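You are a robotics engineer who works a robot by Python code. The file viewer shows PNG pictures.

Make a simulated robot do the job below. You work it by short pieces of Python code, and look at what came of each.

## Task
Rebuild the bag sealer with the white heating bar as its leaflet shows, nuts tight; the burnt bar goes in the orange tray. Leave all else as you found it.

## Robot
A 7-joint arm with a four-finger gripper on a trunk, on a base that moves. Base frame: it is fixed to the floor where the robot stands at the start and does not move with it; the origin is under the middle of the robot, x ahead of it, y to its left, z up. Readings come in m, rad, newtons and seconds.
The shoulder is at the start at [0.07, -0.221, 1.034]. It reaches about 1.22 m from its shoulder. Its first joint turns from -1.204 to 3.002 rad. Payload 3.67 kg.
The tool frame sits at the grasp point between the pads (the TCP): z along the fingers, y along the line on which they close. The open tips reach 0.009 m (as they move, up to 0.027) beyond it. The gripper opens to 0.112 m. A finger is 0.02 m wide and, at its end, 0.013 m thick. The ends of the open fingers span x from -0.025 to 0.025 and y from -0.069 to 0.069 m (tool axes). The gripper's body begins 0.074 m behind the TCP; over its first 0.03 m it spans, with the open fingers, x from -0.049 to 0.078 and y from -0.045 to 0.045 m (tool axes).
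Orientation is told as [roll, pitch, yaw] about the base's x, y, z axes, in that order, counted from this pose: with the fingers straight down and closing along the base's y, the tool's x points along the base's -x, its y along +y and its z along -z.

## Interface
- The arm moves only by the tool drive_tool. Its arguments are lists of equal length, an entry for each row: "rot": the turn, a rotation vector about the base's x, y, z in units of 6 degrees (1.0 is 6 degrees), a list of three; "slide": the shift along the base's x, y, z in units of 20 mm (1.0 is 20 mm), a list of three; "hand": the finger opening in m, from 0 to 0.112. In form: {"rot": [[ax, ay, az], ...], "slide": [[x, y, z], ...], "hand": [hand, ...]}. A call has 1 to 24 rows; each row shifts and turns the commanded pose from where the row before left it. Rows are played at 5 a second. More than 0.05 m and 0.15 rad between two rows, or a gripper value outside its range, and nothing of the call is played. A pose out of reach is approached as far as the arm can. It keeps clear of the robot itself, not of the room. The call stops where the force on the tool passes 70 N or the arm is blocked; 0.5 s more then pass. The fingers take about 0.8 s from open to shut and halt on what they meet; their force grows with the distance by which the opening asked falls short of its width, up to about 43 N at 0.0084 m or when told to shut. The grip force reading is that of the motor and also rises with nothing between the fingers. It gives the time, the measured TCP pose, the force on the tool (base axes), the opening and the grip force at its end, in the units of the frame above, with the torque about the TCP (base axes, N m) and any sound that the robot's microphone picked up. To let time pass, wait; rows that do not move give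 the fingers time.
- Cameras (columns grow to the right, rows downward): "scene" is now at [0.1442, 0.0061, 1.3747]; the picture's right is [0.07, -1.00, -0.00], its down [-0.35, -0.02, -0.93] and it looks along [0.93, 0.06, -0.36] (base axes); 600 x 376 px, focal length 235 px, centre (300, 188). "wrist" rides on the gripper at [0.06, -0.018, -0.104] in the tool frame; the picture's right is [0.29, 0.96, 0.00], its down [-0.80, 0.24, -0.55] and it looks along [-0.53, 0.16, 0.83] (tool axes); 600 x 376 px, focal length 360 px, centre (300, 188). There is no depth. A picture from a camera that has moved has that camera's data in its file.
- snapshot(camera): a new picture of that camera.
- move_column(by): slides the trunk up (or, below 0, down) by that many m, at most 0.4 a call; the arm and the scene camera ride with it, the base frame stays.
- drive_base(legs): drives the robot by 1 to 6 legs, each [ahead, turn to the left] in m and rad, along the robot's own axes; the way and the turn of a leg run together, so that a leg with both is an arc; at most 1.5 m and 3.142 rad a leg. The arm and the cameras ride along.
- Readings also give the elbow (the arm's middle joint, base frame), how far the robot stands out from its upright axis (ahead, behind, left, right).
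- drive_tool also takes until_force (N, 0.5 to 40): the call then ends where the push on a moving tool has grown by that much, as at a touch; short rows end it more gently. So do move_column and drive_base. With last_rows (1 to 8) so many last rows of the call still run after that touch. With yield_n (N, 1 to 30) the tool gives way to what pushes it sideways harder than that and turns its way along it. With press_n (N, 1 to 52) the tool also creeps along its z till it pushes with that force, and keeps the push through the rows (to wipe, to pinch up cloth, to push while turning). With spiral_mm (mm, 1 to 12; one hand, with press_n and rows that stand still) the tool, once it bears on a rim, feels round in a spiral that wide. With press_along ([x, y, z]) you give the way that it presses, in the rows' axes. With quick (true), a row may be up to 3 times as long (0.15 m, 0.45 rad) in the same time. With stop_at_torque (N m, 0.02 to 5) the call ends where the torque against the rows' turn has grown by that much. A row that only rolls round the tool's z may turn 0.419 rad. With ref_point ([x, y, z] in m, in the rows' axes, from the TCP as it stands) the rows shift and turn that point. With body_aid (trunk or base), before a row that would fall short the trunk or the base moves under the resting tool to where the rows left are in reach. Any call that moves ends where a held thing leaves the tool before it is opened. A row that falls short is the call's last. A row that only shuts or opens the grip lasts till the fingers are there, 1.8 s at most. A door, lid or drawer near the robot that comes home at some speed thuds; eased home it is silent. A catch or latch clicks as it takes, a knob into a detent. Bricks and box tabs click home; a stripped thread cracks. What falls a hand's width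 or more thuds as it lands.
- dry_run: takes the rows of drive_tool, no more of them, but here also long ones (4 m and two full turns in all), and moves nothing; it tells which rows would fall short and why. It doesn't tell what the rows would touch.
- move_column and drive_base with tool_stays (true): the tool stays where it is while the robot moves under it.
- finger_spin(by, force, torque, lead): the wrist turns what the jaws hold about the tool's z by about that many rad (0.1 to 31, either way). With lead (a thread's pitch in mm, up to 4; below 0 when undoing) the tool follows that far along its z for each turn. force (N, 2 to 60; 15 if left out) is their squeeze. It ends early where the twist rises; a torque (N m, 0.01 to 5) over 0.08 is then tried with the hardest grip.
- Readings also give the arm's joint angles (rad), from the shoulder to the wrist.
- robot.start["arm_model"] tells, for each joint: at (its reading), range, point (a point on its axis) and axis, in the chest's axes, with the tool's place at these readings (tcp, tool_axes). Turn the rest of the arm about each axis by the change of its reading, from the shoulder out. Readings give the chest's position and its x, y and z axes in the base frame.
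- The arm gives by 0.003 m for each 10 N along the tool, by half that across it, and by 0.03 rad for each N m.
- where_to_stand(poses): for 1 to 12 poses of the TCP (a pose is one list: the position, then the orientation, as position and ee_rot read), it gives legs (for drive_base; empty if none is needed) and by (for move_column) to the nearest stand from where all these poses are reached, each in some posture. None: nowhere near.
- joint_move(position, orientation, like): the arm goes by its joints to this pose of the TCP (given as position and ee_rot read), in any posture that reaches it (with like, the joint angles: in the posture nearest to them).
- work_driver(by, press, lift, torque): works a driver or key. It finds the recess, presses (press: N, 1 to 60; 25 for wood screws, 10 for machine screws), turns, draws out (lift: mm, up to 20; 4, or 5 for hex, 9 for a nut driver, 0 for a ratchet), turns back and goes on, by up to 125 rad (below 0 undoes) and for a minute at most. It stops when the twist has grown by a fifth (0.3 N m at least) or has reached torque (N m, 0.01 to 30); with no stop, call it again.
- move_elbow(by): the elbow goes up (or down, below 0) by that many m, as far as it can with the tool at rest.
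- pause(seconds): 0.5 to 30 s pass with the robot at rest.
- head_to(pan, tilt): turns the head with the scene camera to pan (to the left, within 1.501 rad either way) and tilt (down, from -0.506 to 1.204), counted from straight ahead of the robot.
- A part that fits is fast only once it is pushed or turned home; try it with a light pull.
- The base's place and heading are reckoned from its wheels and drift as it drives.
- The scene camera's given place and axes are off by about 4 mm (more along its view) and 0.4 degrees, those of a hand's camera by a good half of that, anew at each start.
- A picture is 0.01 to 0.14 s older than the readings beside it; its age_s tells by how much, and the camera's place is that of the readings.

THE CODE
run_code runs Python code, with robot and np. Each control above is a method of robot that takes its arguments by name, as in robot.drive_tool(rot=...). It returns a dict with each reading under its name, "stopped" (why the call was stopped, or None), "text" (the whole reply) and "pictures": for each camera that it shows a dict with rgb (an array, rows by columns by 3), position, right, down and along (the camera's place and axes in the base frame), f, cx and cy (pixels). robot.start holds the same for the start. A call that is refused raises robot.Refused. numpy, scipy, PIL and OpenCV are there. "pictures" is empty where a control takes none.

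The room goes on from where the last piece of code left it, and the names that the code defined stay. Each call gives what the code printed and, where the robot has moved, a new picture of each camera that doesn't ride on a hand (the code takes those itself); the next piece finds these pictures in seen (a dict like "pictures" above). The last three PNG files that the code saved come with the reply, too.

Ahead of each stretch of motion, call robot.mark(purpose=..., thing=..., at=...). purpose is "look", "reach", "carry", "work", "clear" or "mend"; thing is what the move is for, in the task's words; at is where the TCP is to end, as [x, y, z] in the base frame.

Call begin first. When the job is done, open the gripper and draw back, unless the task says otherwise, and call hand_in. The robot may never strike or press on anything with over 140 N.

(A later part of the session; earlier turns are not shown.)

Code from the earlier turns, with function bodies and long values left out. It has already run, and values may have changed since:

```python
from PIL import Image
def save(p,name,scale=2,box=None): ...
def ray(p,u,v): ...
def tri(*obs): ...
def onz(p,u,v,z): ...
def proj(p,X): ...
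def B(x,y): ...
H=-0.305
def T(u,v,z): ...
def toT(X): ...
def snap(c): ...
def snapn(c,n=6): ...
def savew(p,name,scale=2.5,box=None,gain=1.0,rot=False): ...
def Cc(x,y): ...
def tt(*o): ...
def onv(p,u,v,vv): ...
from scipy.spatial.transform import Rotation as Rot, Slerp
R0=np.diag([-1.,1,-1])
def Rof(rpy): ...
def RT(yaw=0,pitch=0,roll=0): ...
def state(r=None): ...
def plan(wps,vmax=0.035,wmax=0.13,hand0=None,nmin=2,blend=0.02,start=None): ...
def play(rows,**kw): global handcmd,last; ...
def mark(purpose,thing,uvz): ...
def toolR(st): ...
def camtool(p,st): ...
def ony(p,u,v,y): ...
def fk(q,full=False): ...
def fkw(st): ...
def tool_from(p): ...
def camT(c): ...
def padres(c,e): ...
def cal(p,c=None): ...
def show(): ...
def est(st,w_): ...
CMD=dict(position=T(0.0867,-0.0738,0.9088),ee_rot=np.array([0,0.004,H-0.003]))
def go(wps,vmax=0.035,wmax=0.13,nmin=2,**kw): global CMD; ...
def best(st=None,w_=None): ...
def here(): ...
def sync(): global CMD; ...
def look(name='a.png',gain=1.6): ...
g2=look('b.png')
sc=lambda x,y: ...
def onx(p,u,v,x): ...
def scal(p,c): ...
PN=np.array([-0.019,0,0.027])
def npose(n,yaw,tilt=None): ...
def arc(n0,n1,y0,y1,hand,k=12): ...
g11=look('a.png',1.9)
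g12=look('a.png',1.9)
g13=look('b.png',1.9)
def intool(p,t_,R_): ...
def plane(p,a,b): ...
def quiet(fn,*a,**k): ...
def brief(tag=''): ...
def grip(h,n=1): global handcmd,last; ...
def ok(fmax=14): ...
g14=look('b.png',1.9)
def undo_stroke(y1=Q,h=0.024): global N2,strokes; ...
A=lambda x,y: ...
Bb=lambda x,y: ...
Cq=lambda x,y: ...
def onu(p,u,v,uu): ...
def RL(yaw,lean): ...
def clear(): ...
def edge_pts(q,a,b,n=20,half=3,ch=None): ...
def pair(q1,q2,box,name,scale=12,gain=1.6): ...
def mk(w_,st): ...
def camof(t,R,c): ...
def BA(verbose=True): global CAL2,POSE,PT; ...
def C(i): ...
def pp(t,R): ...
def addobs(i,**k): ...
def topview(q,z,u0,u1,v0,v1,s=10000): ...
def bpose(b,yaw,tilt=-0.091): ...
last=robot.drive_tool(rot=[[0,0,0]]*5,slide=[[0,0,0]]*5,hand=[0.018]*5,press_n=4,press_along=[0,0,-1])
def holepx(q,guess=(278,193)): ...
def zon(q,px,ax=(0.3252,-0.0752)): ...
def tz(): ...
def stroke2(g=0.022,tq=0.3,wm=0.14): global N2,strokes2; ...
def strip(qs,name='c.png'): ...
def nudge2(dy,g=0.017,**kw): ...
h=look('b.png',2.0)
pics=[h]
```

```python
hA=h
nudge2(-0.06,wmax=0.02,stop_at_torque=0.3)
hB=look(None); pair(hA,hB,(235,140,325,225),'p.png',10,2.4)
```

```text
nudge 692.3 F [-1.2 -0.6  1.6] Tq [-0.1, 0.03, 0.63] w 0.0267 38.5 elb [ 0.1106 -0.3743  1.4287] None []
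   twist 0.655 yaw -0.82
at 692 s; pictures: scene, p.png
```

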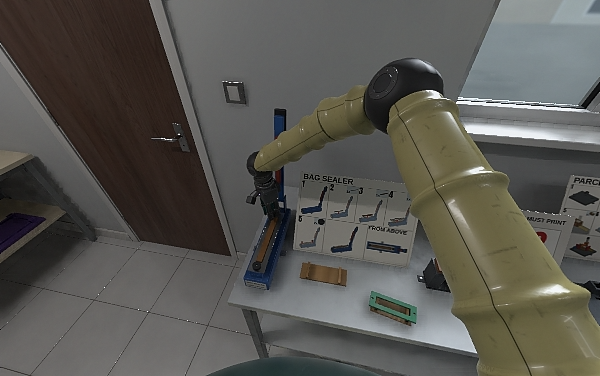

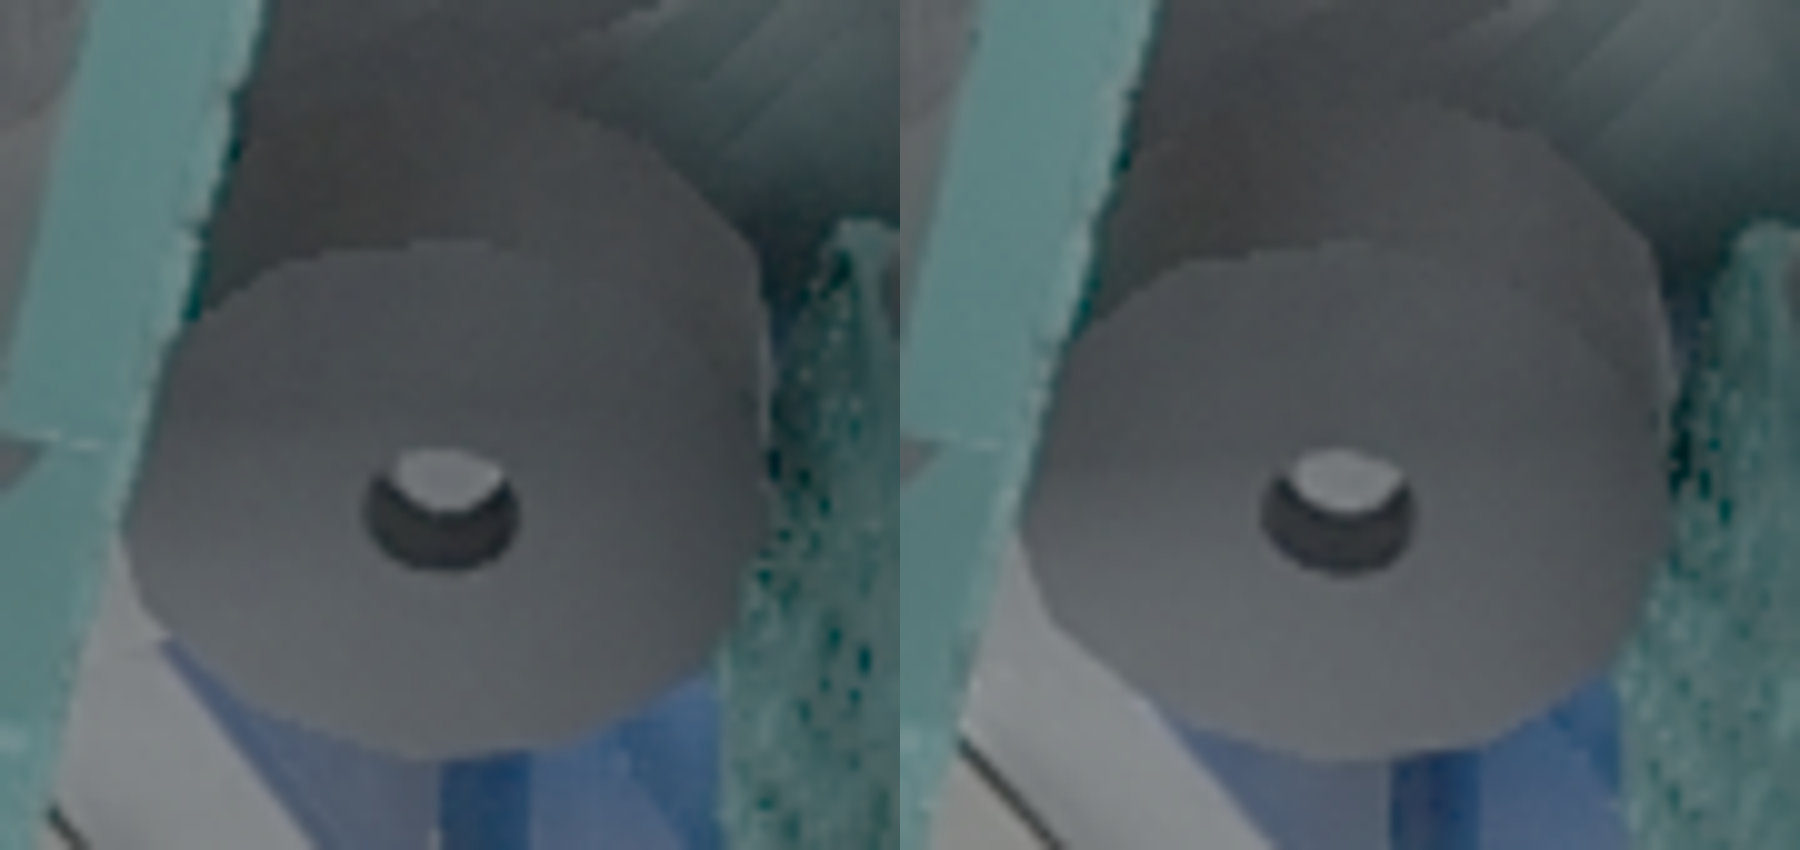

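```python
print(g2['st']['text']); print(g13['st']['text'])
ims=[topview(q,0.893,0.318,0.333,-0.083,-0.068,30000) for q in (g11,g12,hA,hB)]
Image.fromarray(np.clip(np.concatenate(ims,1)*1.6,0,255).astype(np.uint8)).save('tv2.png')
```

```text
time: 36.5
position: [0.771, -0.1977, 0.9127]
ee_rot: [-0.001, -0.001, 2.733]
force: [0.8, -0.4, 0.0]
mean force: [-0.59, 0.2, -2.11]
ft_torque: [0.01, -0.01, 0.01]
grip_width: 0.0554
gripper_force: 0.1
joint angles: [2.115, 0.066, 1.286, 1.909, -1.105, -1.192, -1.372]
elbow: [0.6432, -0.6347, 1.2917]
trunk travel left (down, up): [-0.482, 0.358]
robot x, y, heading: [0.2174, -0.262, -0.317]
stands out: [0.61, 0.28, 0.3, 0.306]
chest position: [0.2163, -0.2637, 1.0338]
chest axes: [[0.9517, -0.3072, -0.0002], [0.3072, 0.9517, 0.0001], [0.0002, -0.0002, 1.0]]
head pan, tilt: [0.199, 0.702]
fingers rolled: -6.283
strokes: 3
time: 140.3
position: [0.9791, -0.2698, 0.9128]
ee_rot: [0.002, -0.093, -0.054]
force: [5.5, 2.0, 2.4]
ft_torque: [0.1, 0.23, -0.16]
grip_width: 0.0281
gripper_force: 40.9
joint angles: [2.244, -0.075, 0.897, 1.497, -0.805, -1.012, 0.883]
elbow: [0.6321, -0.5594, 1.3419]
joints allow a turn about the tool's z of: [1.571, -4.014]
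trunk travel left (down, up): [-0.483, 0.357]
robot x, y, heading: [0.2174, -0.262, -0.317]
stands out: [0.771, 0.28, 0.3, 0.3]
chest position: [0.2165, -0.2645, 1.0339]
chest axes: [[0.9517, -0.3071, -0.0004], [0.3071, 0.9517, -0.0002], [0.0004, 0.0, 1.0]]
head pan, tilt: [0.199, 0.702]
at 692 s; pictures: tv2.png
```

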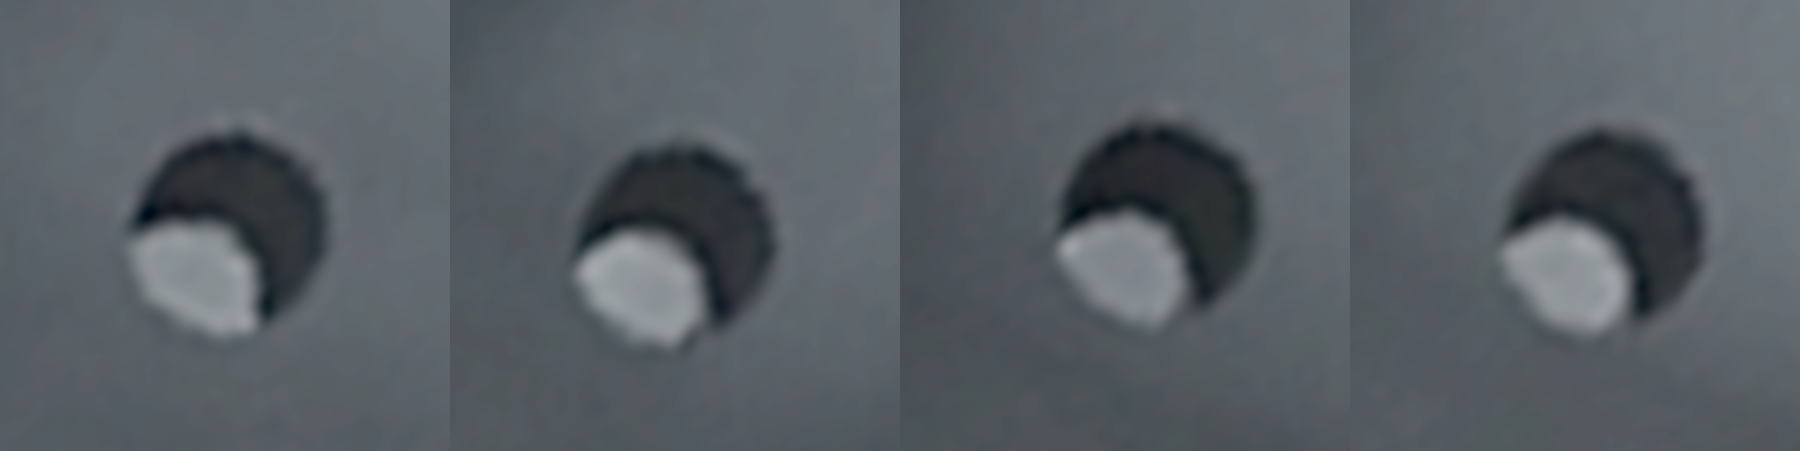

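```python
grip(0.034); 
nudge2(+0.50,g=0.034,wmax=0.12)
grip(0.016); brief('grip')
hA=look(None)
nudge2(-0.25,g=0.016,wmax=0.025,stop_at_torque=0.95)
hB=look(None); pair(hA,hB,(235,140,325,225),'p.png',10,2.4)
```

```text
nudge 694.7 F [-0.1 -0.4  0.3] Tq [-0.03, 0.02, 0.0] w 0.0336 0.5 elb [ 0.122 -0.406  1.422] None []
   twist 0.009 yaw -0.338
grip 695.3 F [0.9 0.5 1.5] Tq [0.04, 0.0, 0.0] w 0.028 42.2 elb [ 0.1217 -0.4084  1.423 ] None []
nudge 698.1 F [-0.5 -2.4  1.8] Tq [-0.12, 0.05, 0.08] w 0.028 42.6 elb [ 0.1169 -0.3923  1.4282] None []
   twist 0.13 yaw -0.58
at 698 s; pictures: scene, p.png
```

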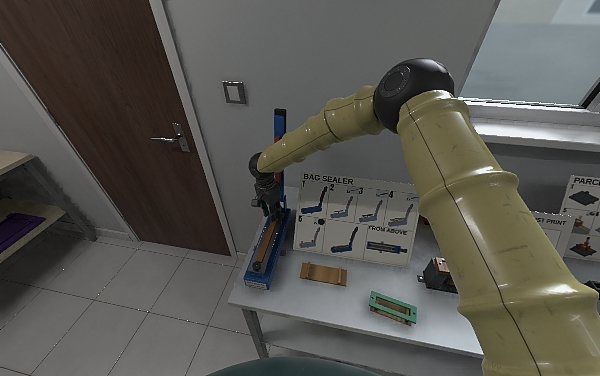

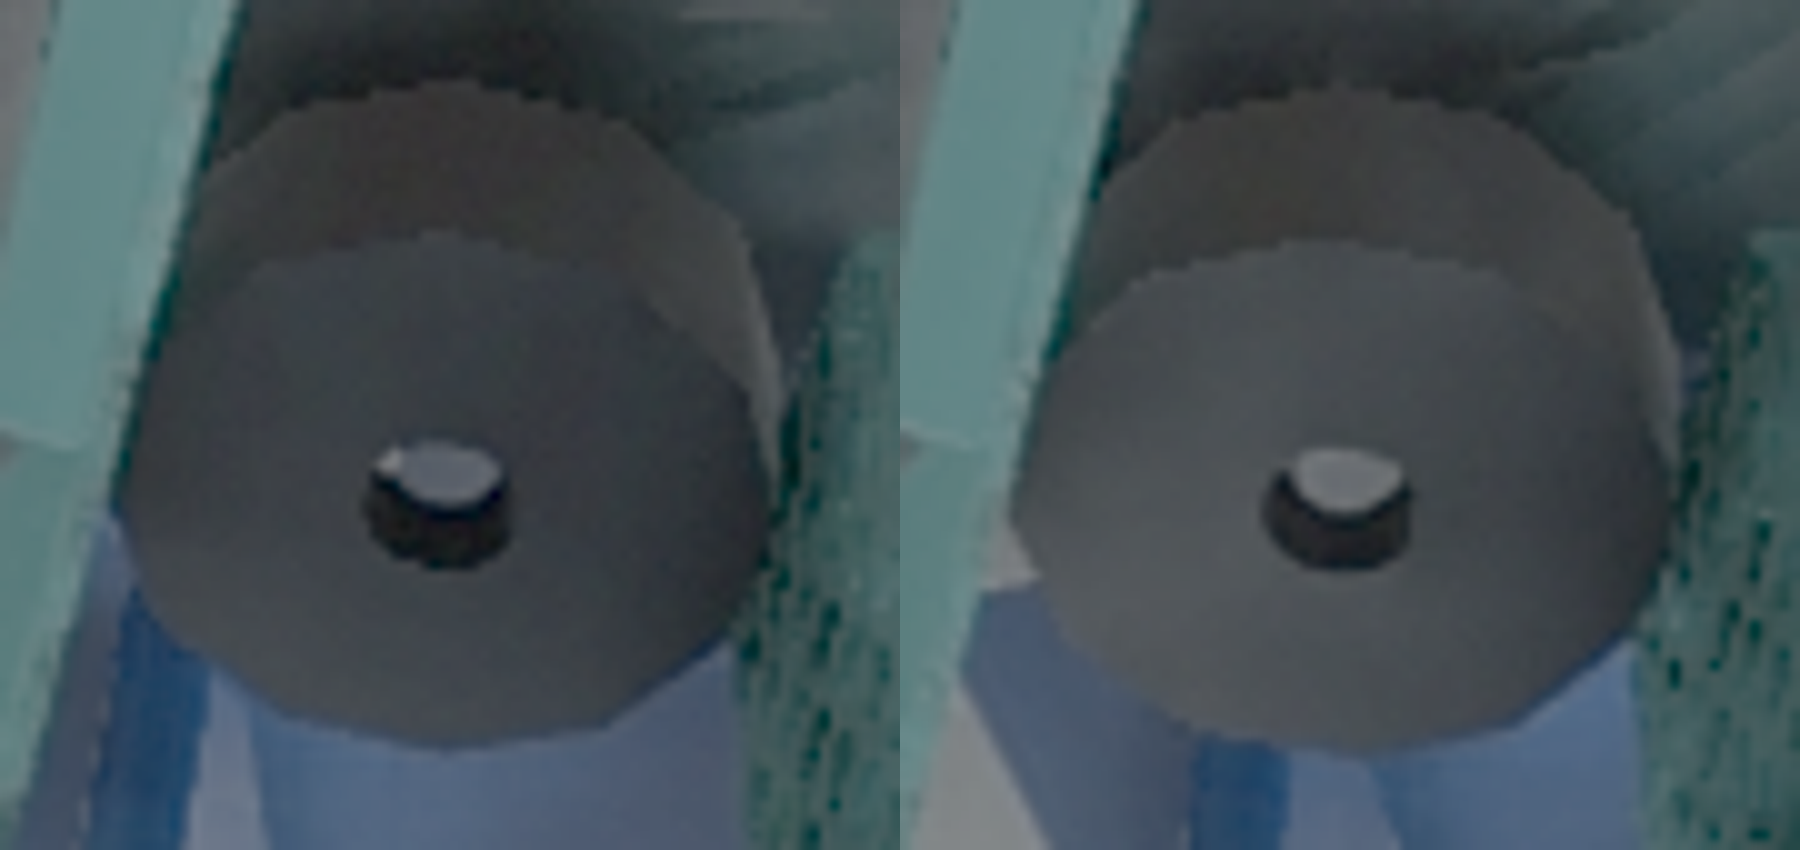

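```python
print(last['text']); print(list(last.keys()))
print(hA['st']['text'])
savew(hB,'b.png',3,None,2.0)
s=snapn('scene'); savew(s,'s.png',8,(225,170,325,300),1.6)
```

```text
time: 698.1
position: [0.9858, -0.2543, 0.9128]
ee_rot: [0.004, -0.09, -0.885]
force: [-1.2, -2.1, 1.8]
ft_torque: [-0.12, 0.05, 0.08]
grip_width: 0.028
gripper_force: 42.6
joint angles: [1.984, -0.22, 0.759, 1.412, -0.96, -0.874, 1.82]
elbow: [0.7057, -0.5113, 1.4282]
joints allow a turn about the tool's z of: [1.222, -4.887]
trunk travel left (down, up): [-0.699, 0.141]
robot x, y, heading: [0.2174, -0.262, -0.317]
stands out: [0.773, 0.28, 0.321, 0.302]
chest position: [0.2162, -0.2643, 1.2525]
chest axes: [[0.9516, -0.3072, -0.0001], [0.3072, 0.9516, 0.0002], [0.0001, -0.0002, 1.0]]
head pan, tilt: [0.199, 0.702]
['stopped', 'text', 'time', 'position', 'ee_rot', 'force', 'ft_torque', 'grip_width', 'gripper_force', 'joint angles', 'elbow', "joints allow a turn about the tool's z of", 'trunk travel left (down, up)', 'robot x, y, heading', 'stands out', 'chest position', 'chest axes', 'head pan, tilt', 'pictures']
time: 695.3
position: [0.9825, -0.2586, 0.9125]
ee_rot: [0.005, -0.09, -0.642]
force: [1.0, 0.2, 1.5]
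mean force: [-0.1, -0.21, 1.63]
ft_torque: [0.04, 0.0, 0.0]
grip_width: 0.028
gripper_force: 42.2
joint angles: [1.969, -0.178, 0.796, 1.443, -1.037, -0.871, 1.62]
elbow: [0.7054, -0.5281, 1.423]
joints allow a turn about the tool's z of: [1.571, -4.712]
trunk travel left (down, up): [-0.699, 0.141]
robot x, y, heading: [0.2174, -0.262, -0.317]
stands out: [0.771, 0.28, 0.31, 0.3]
chest position: [0.2162, -0.2641, 1.2525]
chest axes: [[0.9517, -0.3071, -0.0001], [0.3071, 0.9517, 0.0], [0.0001, -0.0001, 1.0]]
head pan, tilt: [0.199, 0.702]
at 698 s; pictures: b.png, s.png
```

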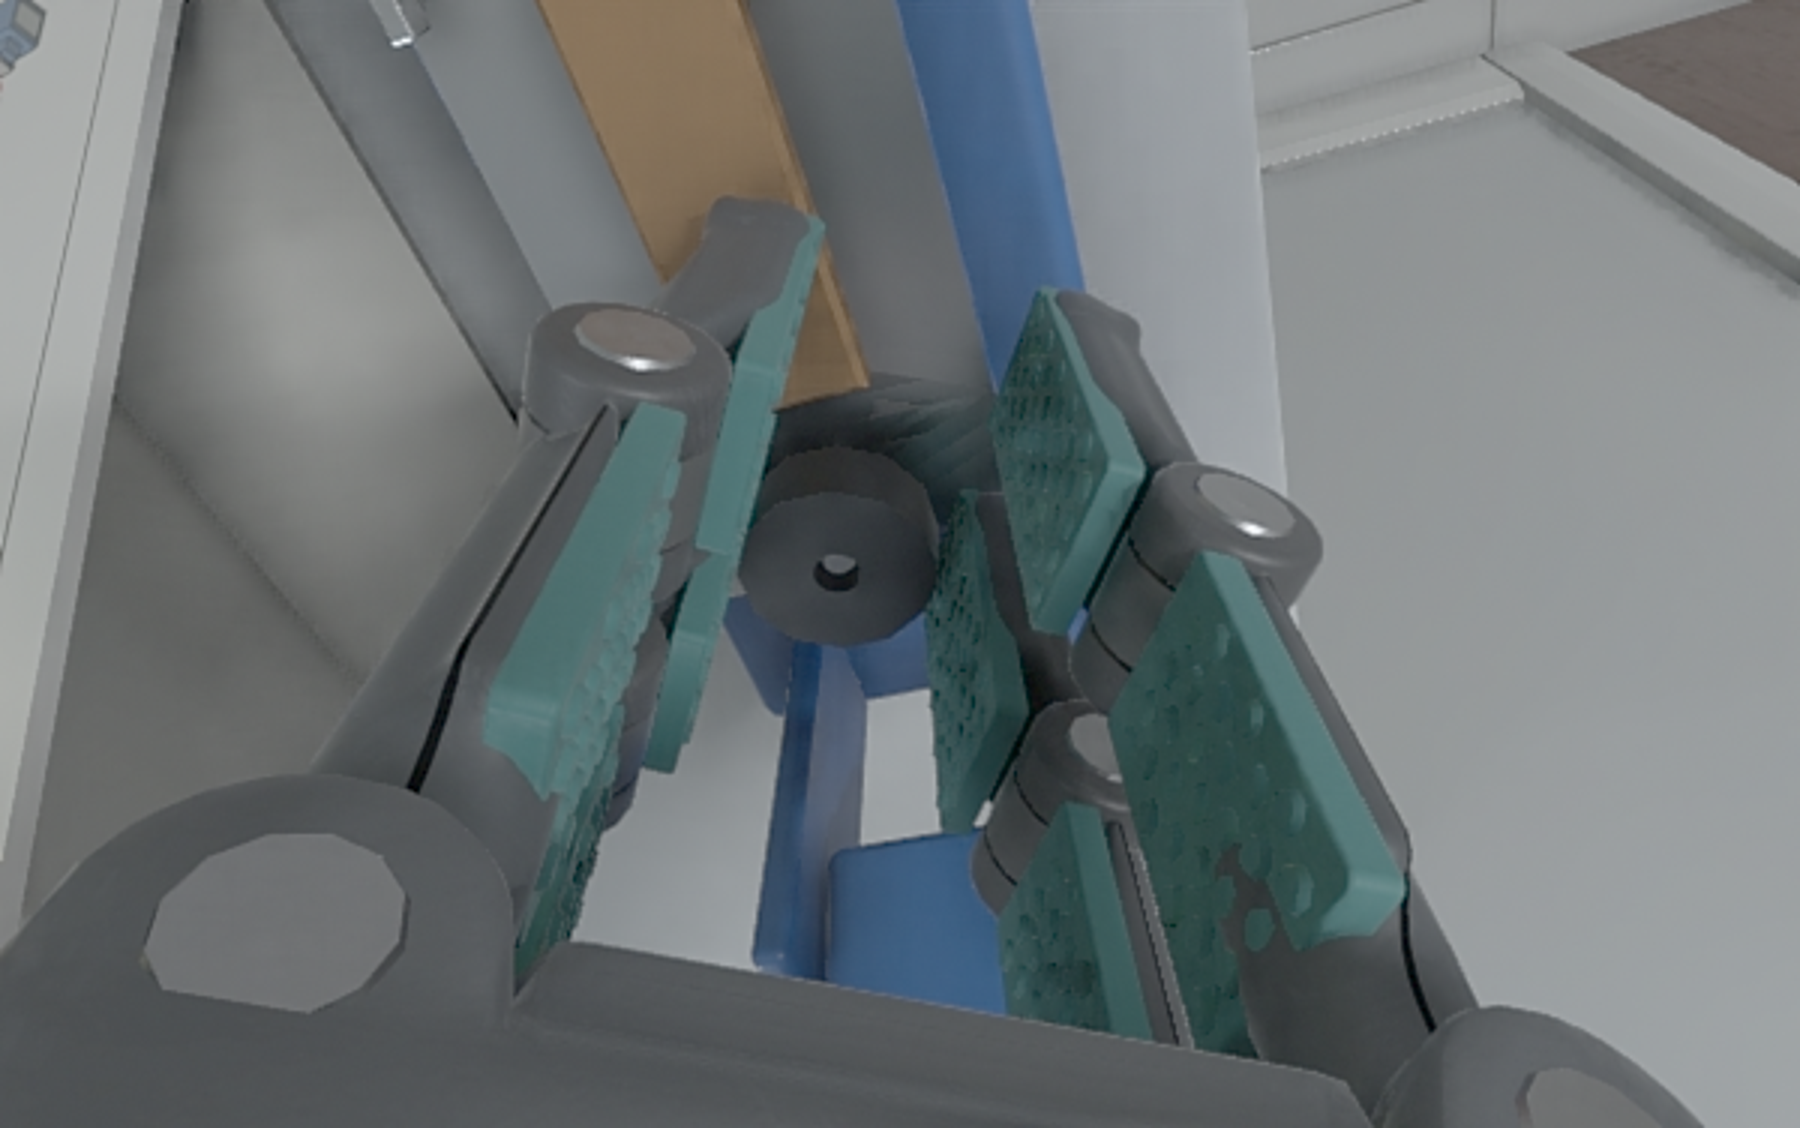

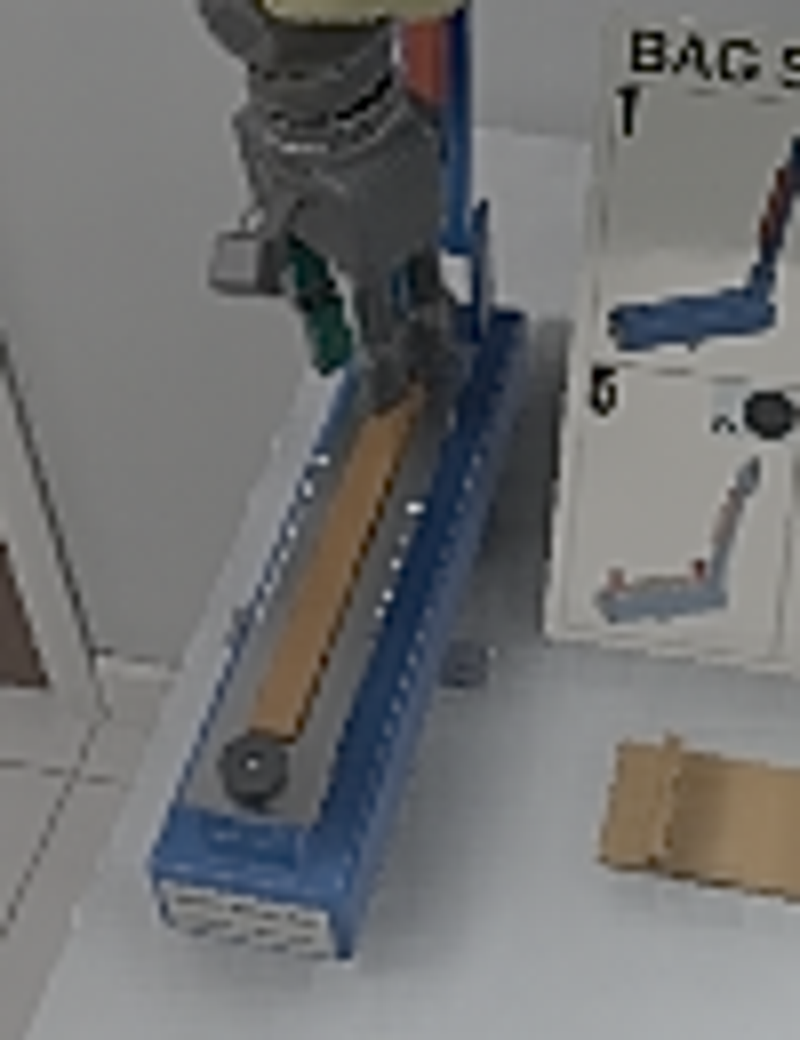

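```python
def extra(): return [l for l in last['text'].split('\n') if l.split(':')[0] not in ('time','position','ee_rot','force','ft_torque','grip_width','gripper_force','elbow','trunk travel left (down, up)','robot x, y, heading','stands out','chest position','chest axes','head pan, tilt','joint angles',"joints allow a turn about the tool's z of")]
nudge2(-0.23,g=0.016,wmax=0.04,stop_at_torque=0.8); print(extra())
h=look('b.png',2.0); pics=[hB,h]; strip(pics+[g14,g12])
```

```text
nudge 699.8 F [1.2 0.3 1.5] Tq [0.01, -0.04, 0.19] w 0.028 42.8 elb [ 0.1093 -0.3731  1.4352] None []
   twist 0.167 yaw -0.806
[]
at 700 s; pictures: scene, b.png, c.png
```

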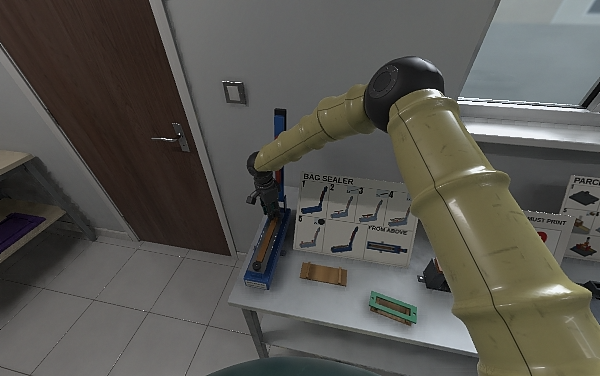

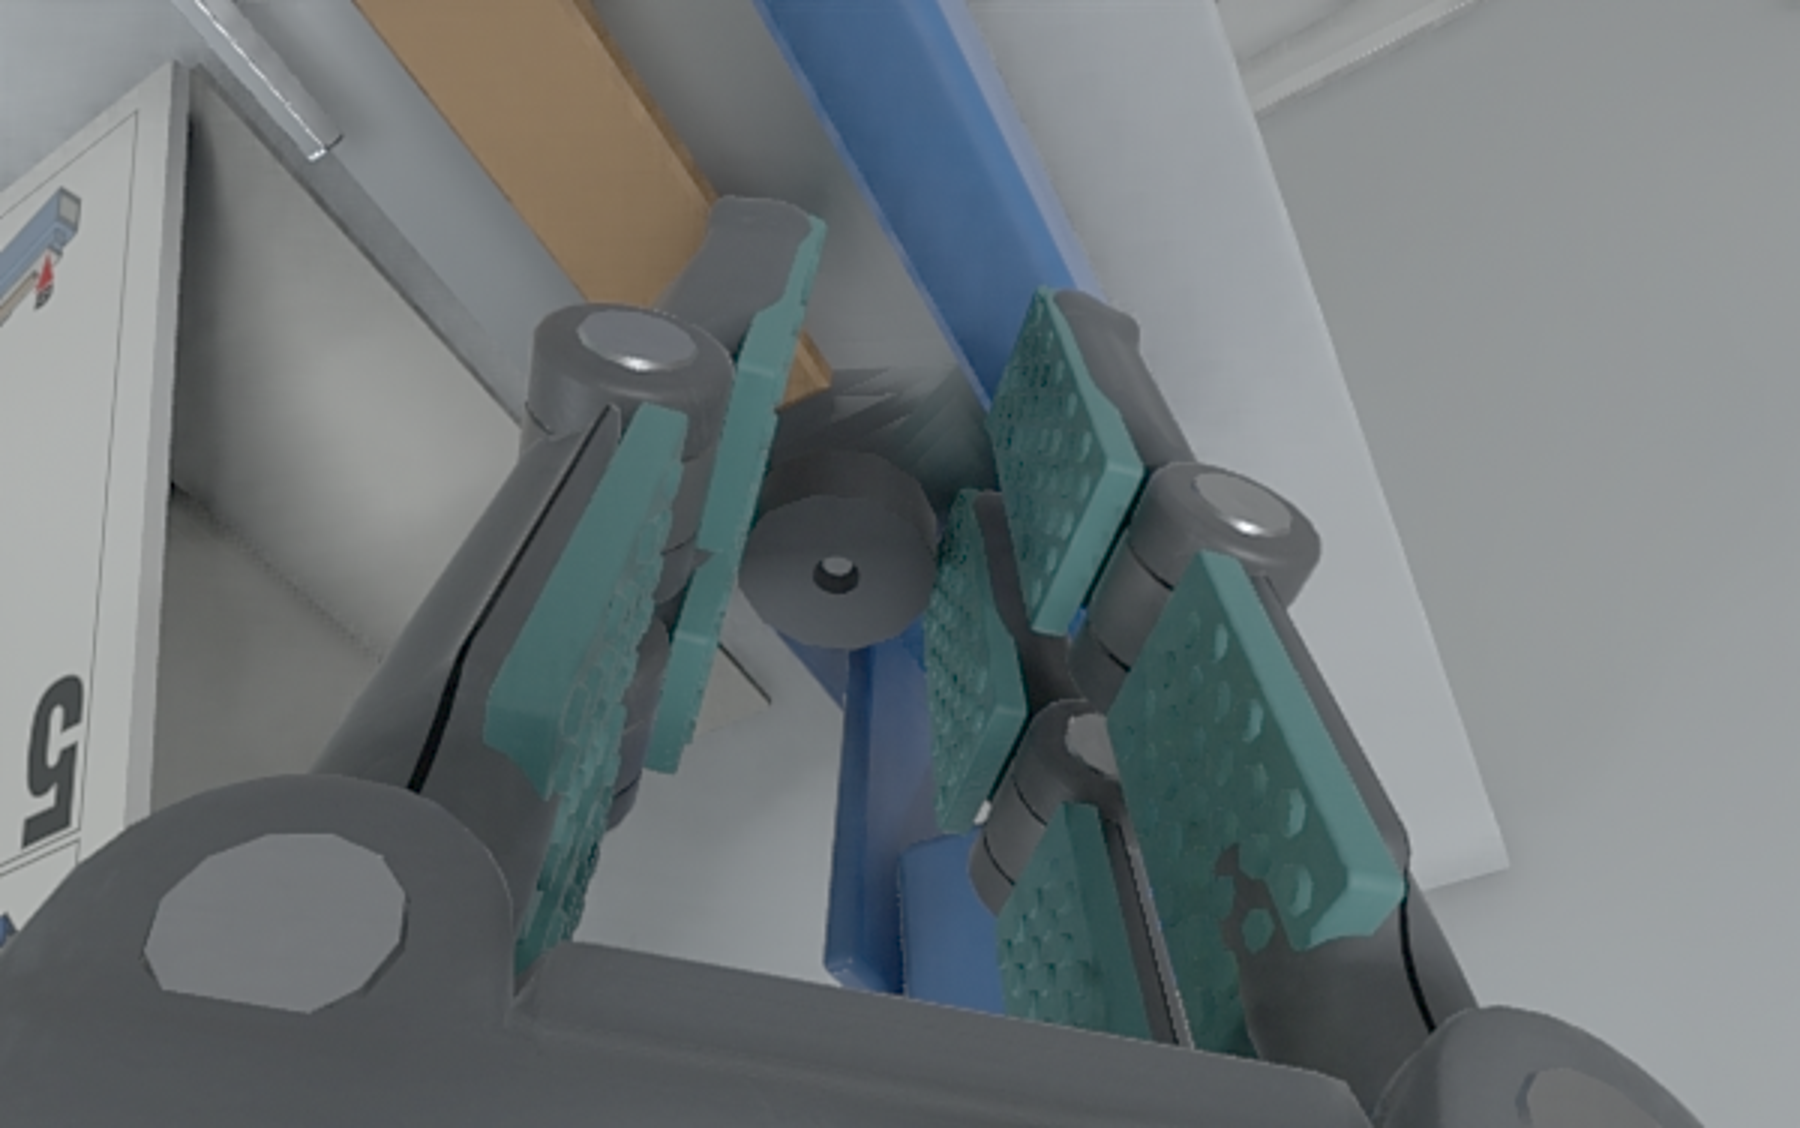

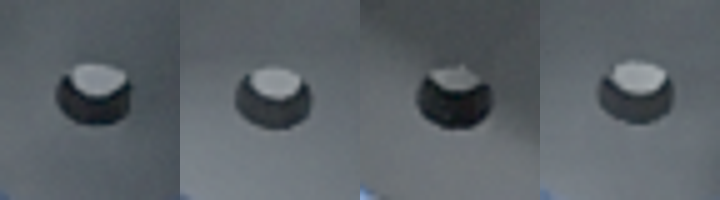

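```python
grip(0.034); print(extra())
nudge2(+1.10,g=0.034,wmax=0.13); print(extra())
grip(0.016); brief('grip'); print(extra())
hA=look(None)
nudge2(-1.08,g=0.016,wmax=0.05,stop_at_torque=0.85); print(extra())
h=look('b.png',2.0); pics+=[h]; strip(pics+[g14,g12]); print('tip',toT(h['t']+h['R']@PN))
```

```text
['mean force: [0.05, -0.01, 0.18]']
nudge 703.3 F [0.3 0.6 0.2] Tq [-0.01, 0.01, 0.0] w 0.0344 0.1 elb [ 0.1361 -0.4544  1.4055] None []
   twist -0.01 yaw 0.279
[]
grip 704.0 F [0.1 4.6 0.4] Tq [0.09, 0.18, 0.06] w 0.0279 42.9 elb [ 0.1361 -0.4544  1.4055] None []
['mean force: [-0.1, 1.46, 1.38]']
nudge 711.7 F [-0.2  2.3  0.2] Tq [0.0, 0.03, 0.28] w 0.0279 42.6 elb [ 0.1135 -0.3768  1.4301] None []
   twist 0.246 yaw -0.787
[]
tip [ 0.3247 -0.0742  0.8884]
at 712 s; pictures: scene, b.png, c.png
```

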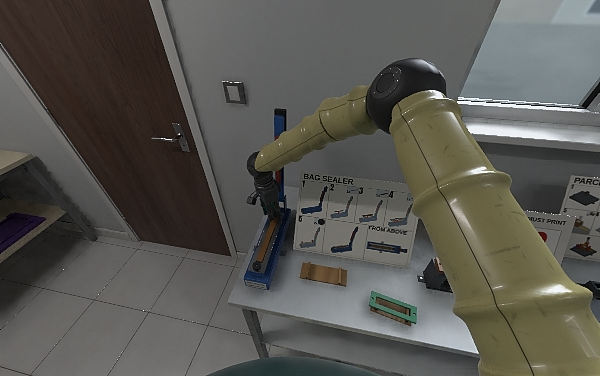

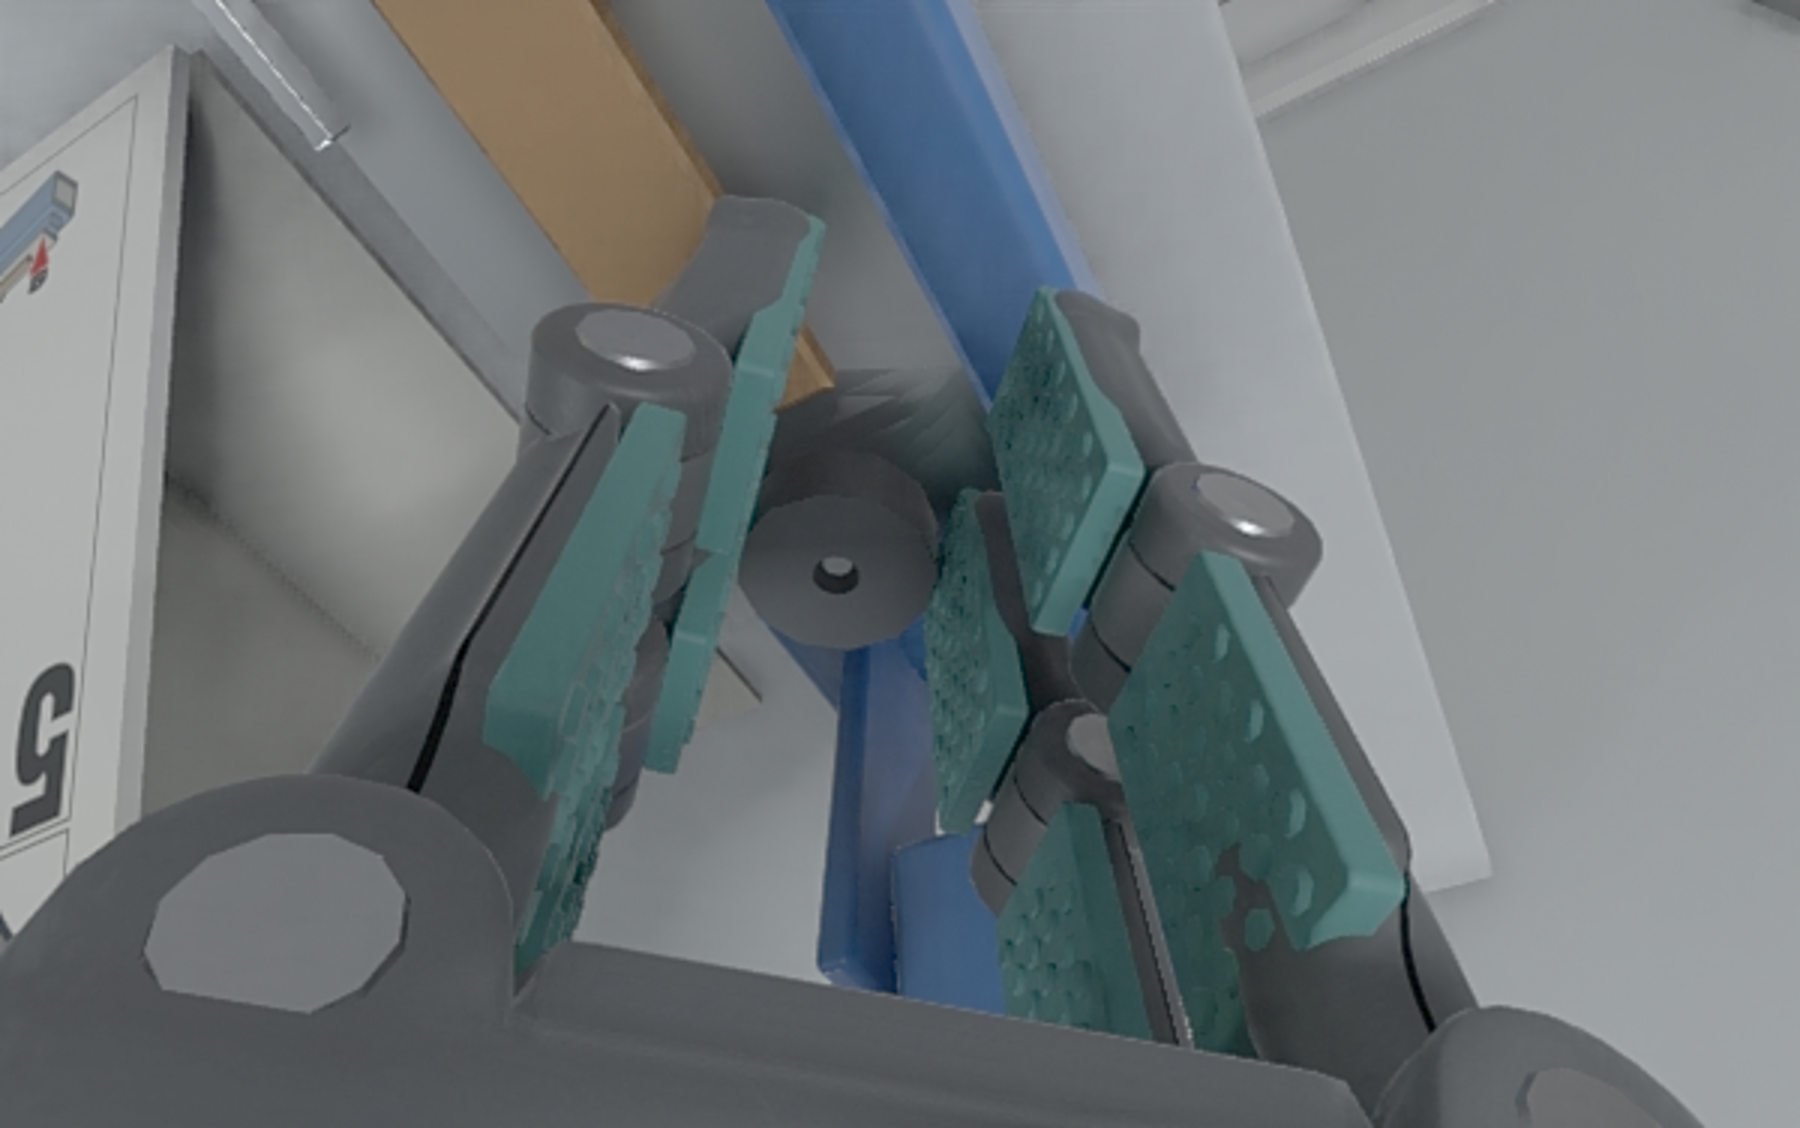

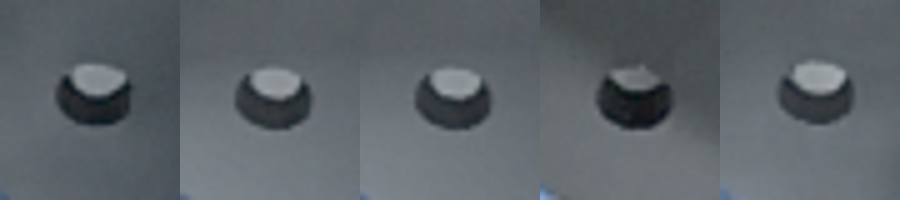

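```python
grip(0.034)
nudge2(+1.575,g=0.034,wmax=0.14); print(extra())
grip(0.016); brief('grip'); print(extra())
hA=look(None)
nudge2(-1.56,g=0.016,wmax=0.075,stop_at_torque=0.85); print(extra())
h=look('b.png',2.0); pics+=[h]; strip(pics+[g14,g12]); print('tip',toT(h['t']+h['R']@PN)); savew(hA,'a.png',3,None,2.0)
```

```text
nudge 715.6 F [-0.  -0.6  1.6] Tq [-0.02, 0.05, 0.0] w 0.0336 0.1 elb [ 0.148  -0.4862  1.3835] None []
   twist 0.01 yaw 0.775
[]
grip 716.2 F [-0.8  0.4 -0.2] Tq [-0.18, -0.12, -0.1] w 0.0276 42.4 elb [ 0.148  -0.4862  1.3835] None []
['mean force: [-0.62, 0.11, 1.31]']
nudge 718.2 F [-1.1  1.1  0.9] Tq [0.04, 0.08, 0.12] w 0.0272 42.4 elb [ 0.1402 -0.4651  1.4034] stopped in row 7: the torque grew by the amount asked; the commanded pose is now the measured one []
   twist 0.086 yaw 0.43
['stopped in row 7: the torque grew by the amount asked; the commanded pose is now the measured one']
tip [ 0.3238 -0.0762  0.8876]
at 718 s; pictures: scene, b.png, c.png, a.png
```

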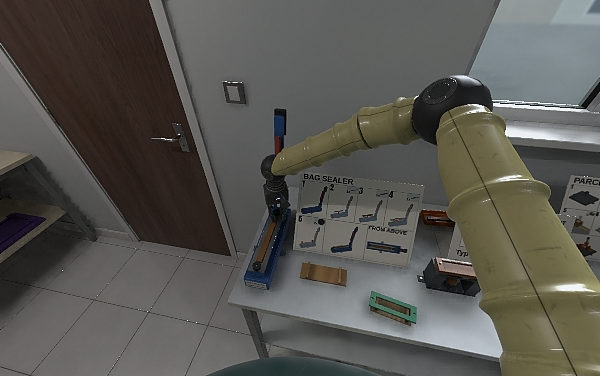

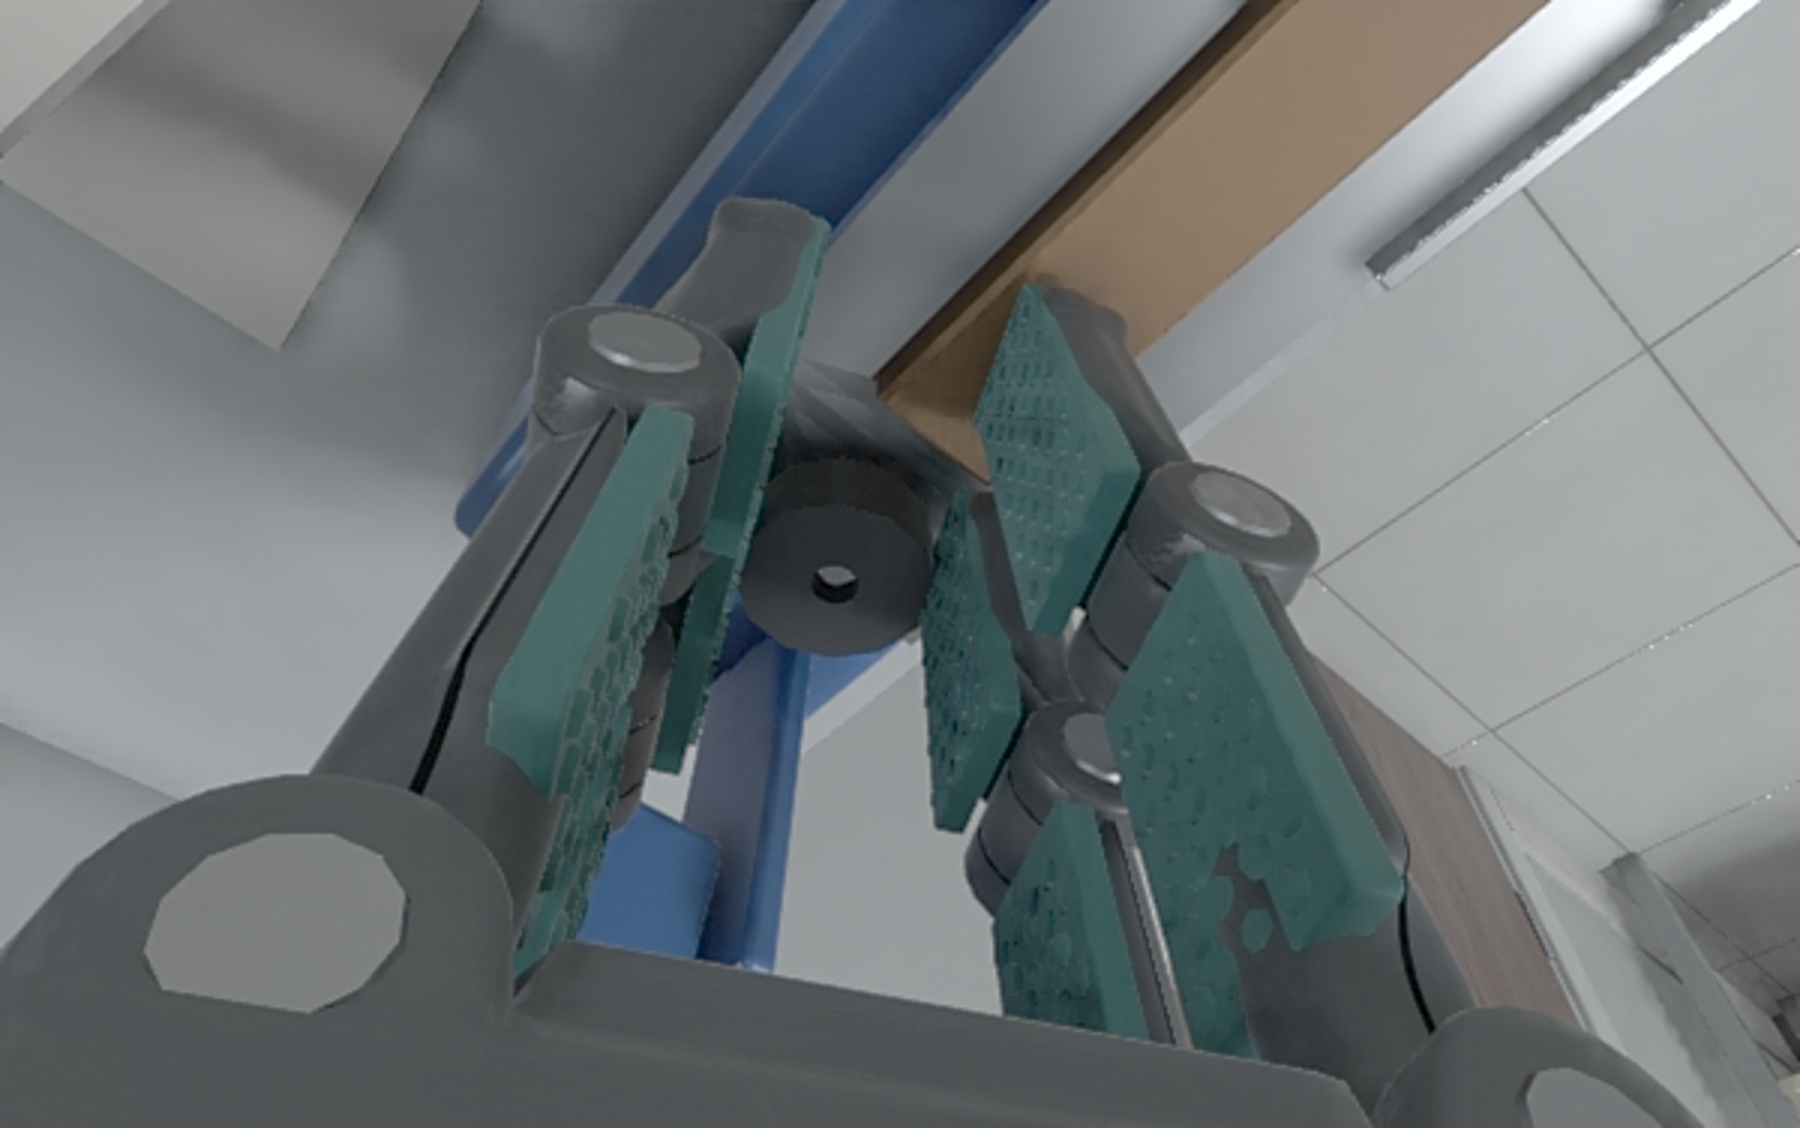

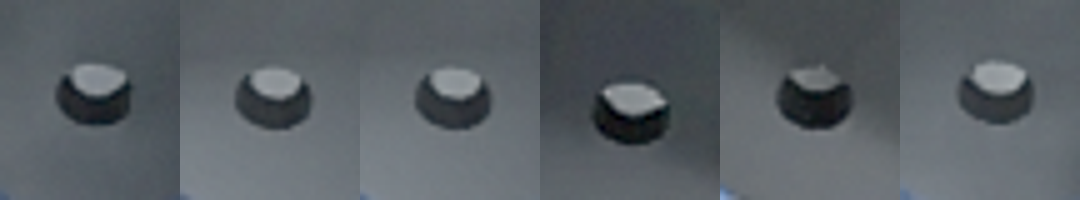

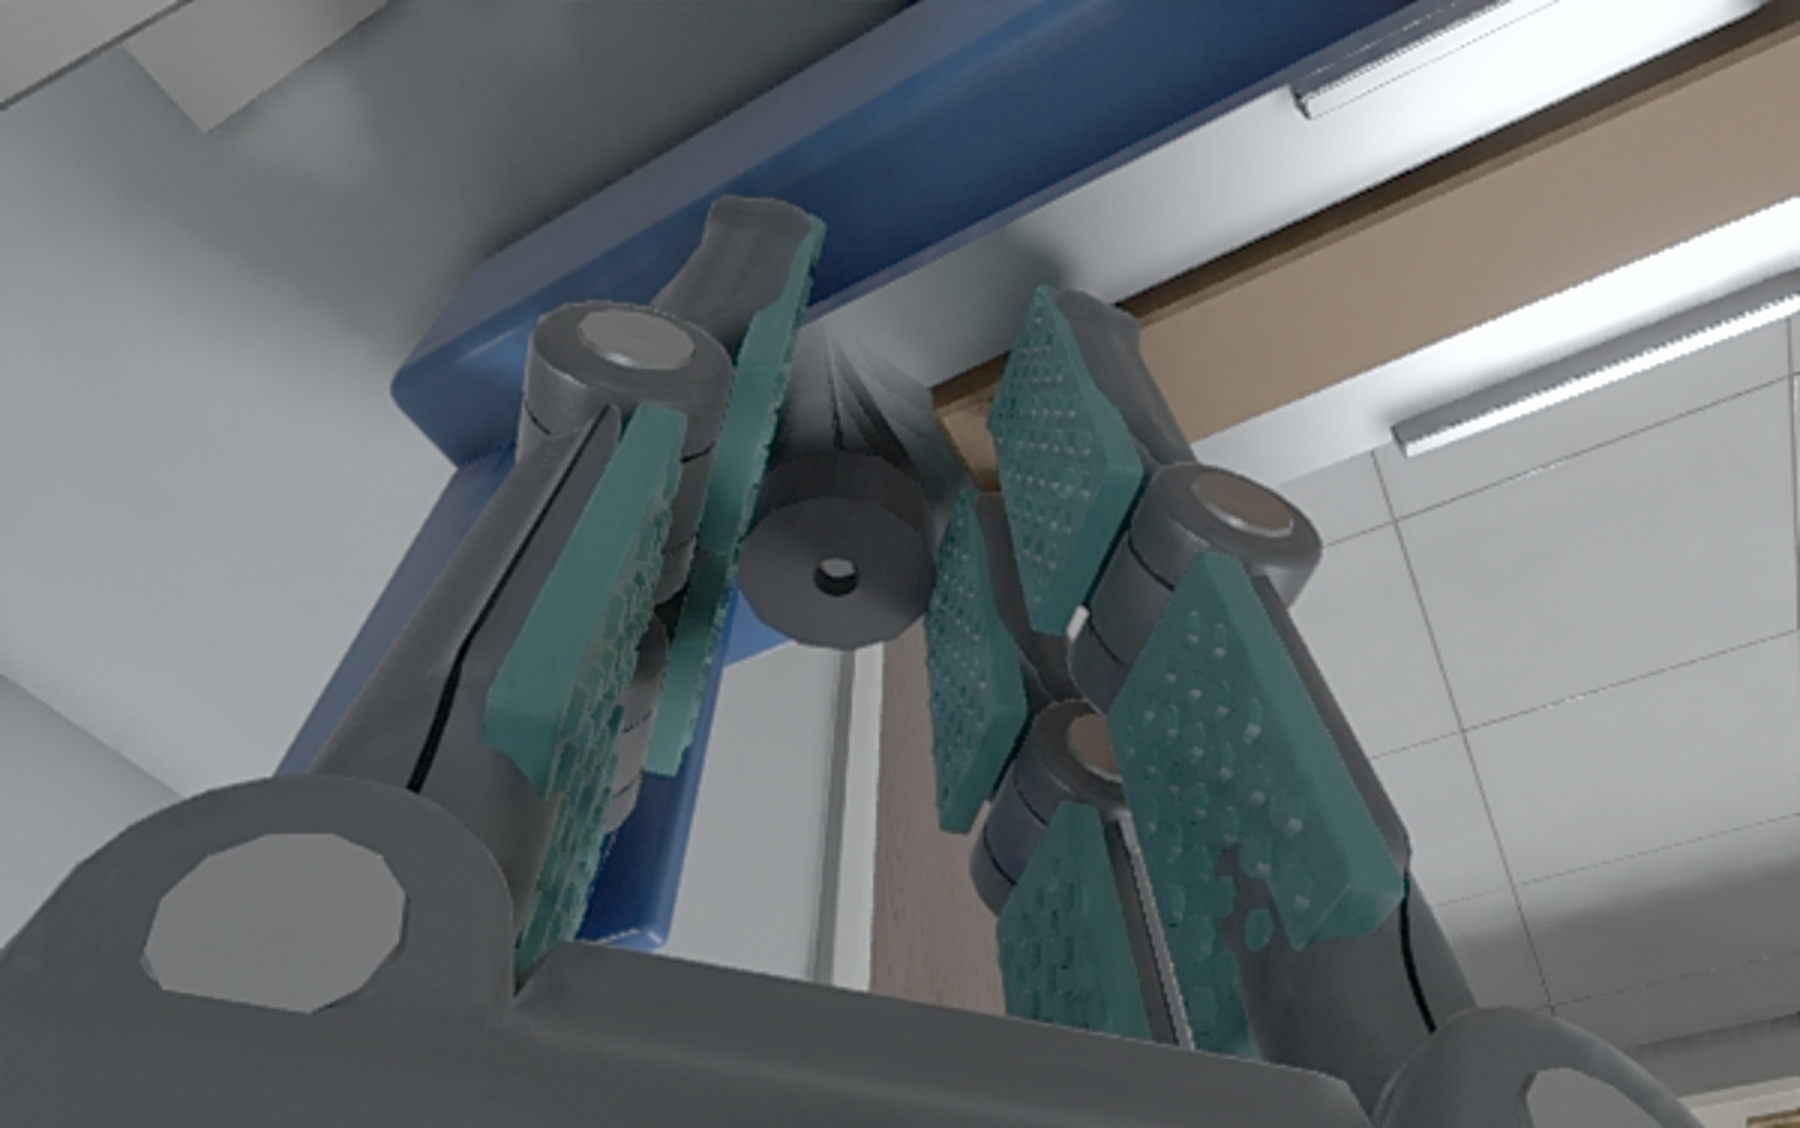

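```python
h0=h
grip(0.033); sync()
y=here()['ee_rot'][2]-H
quiet(go,[npose((0.3250,-0.0753,0.8892),y,-0.093)+(0.033,)],vmax=0.002); brief('up')
grip(0.016); brief('grip'); print(extra())
hA=look('a.png',2.0); print('tip',toT(hA['t']+hA['R']@PN))
```

```text
up 719.8 F [ 0.4  0.  -0.1] Tq [0.02, 0.02, -0.03] w 0.0326 0.1 elb [ 0.1378 -0.4629  1.407 ] None []
grip 720.3 F [-0.2 -1.   0.6] Tq [0.14, -0.05, 0.06] w 0.0268 42.3 elb [ 0.1381 -0.4643  1.403 ] None []
['mean force: [-0.34, -0.34, 0.36]']
tip [ 0.3254 -0.0757  0.8893]
at 720 s; pictures: scene, a.png
```

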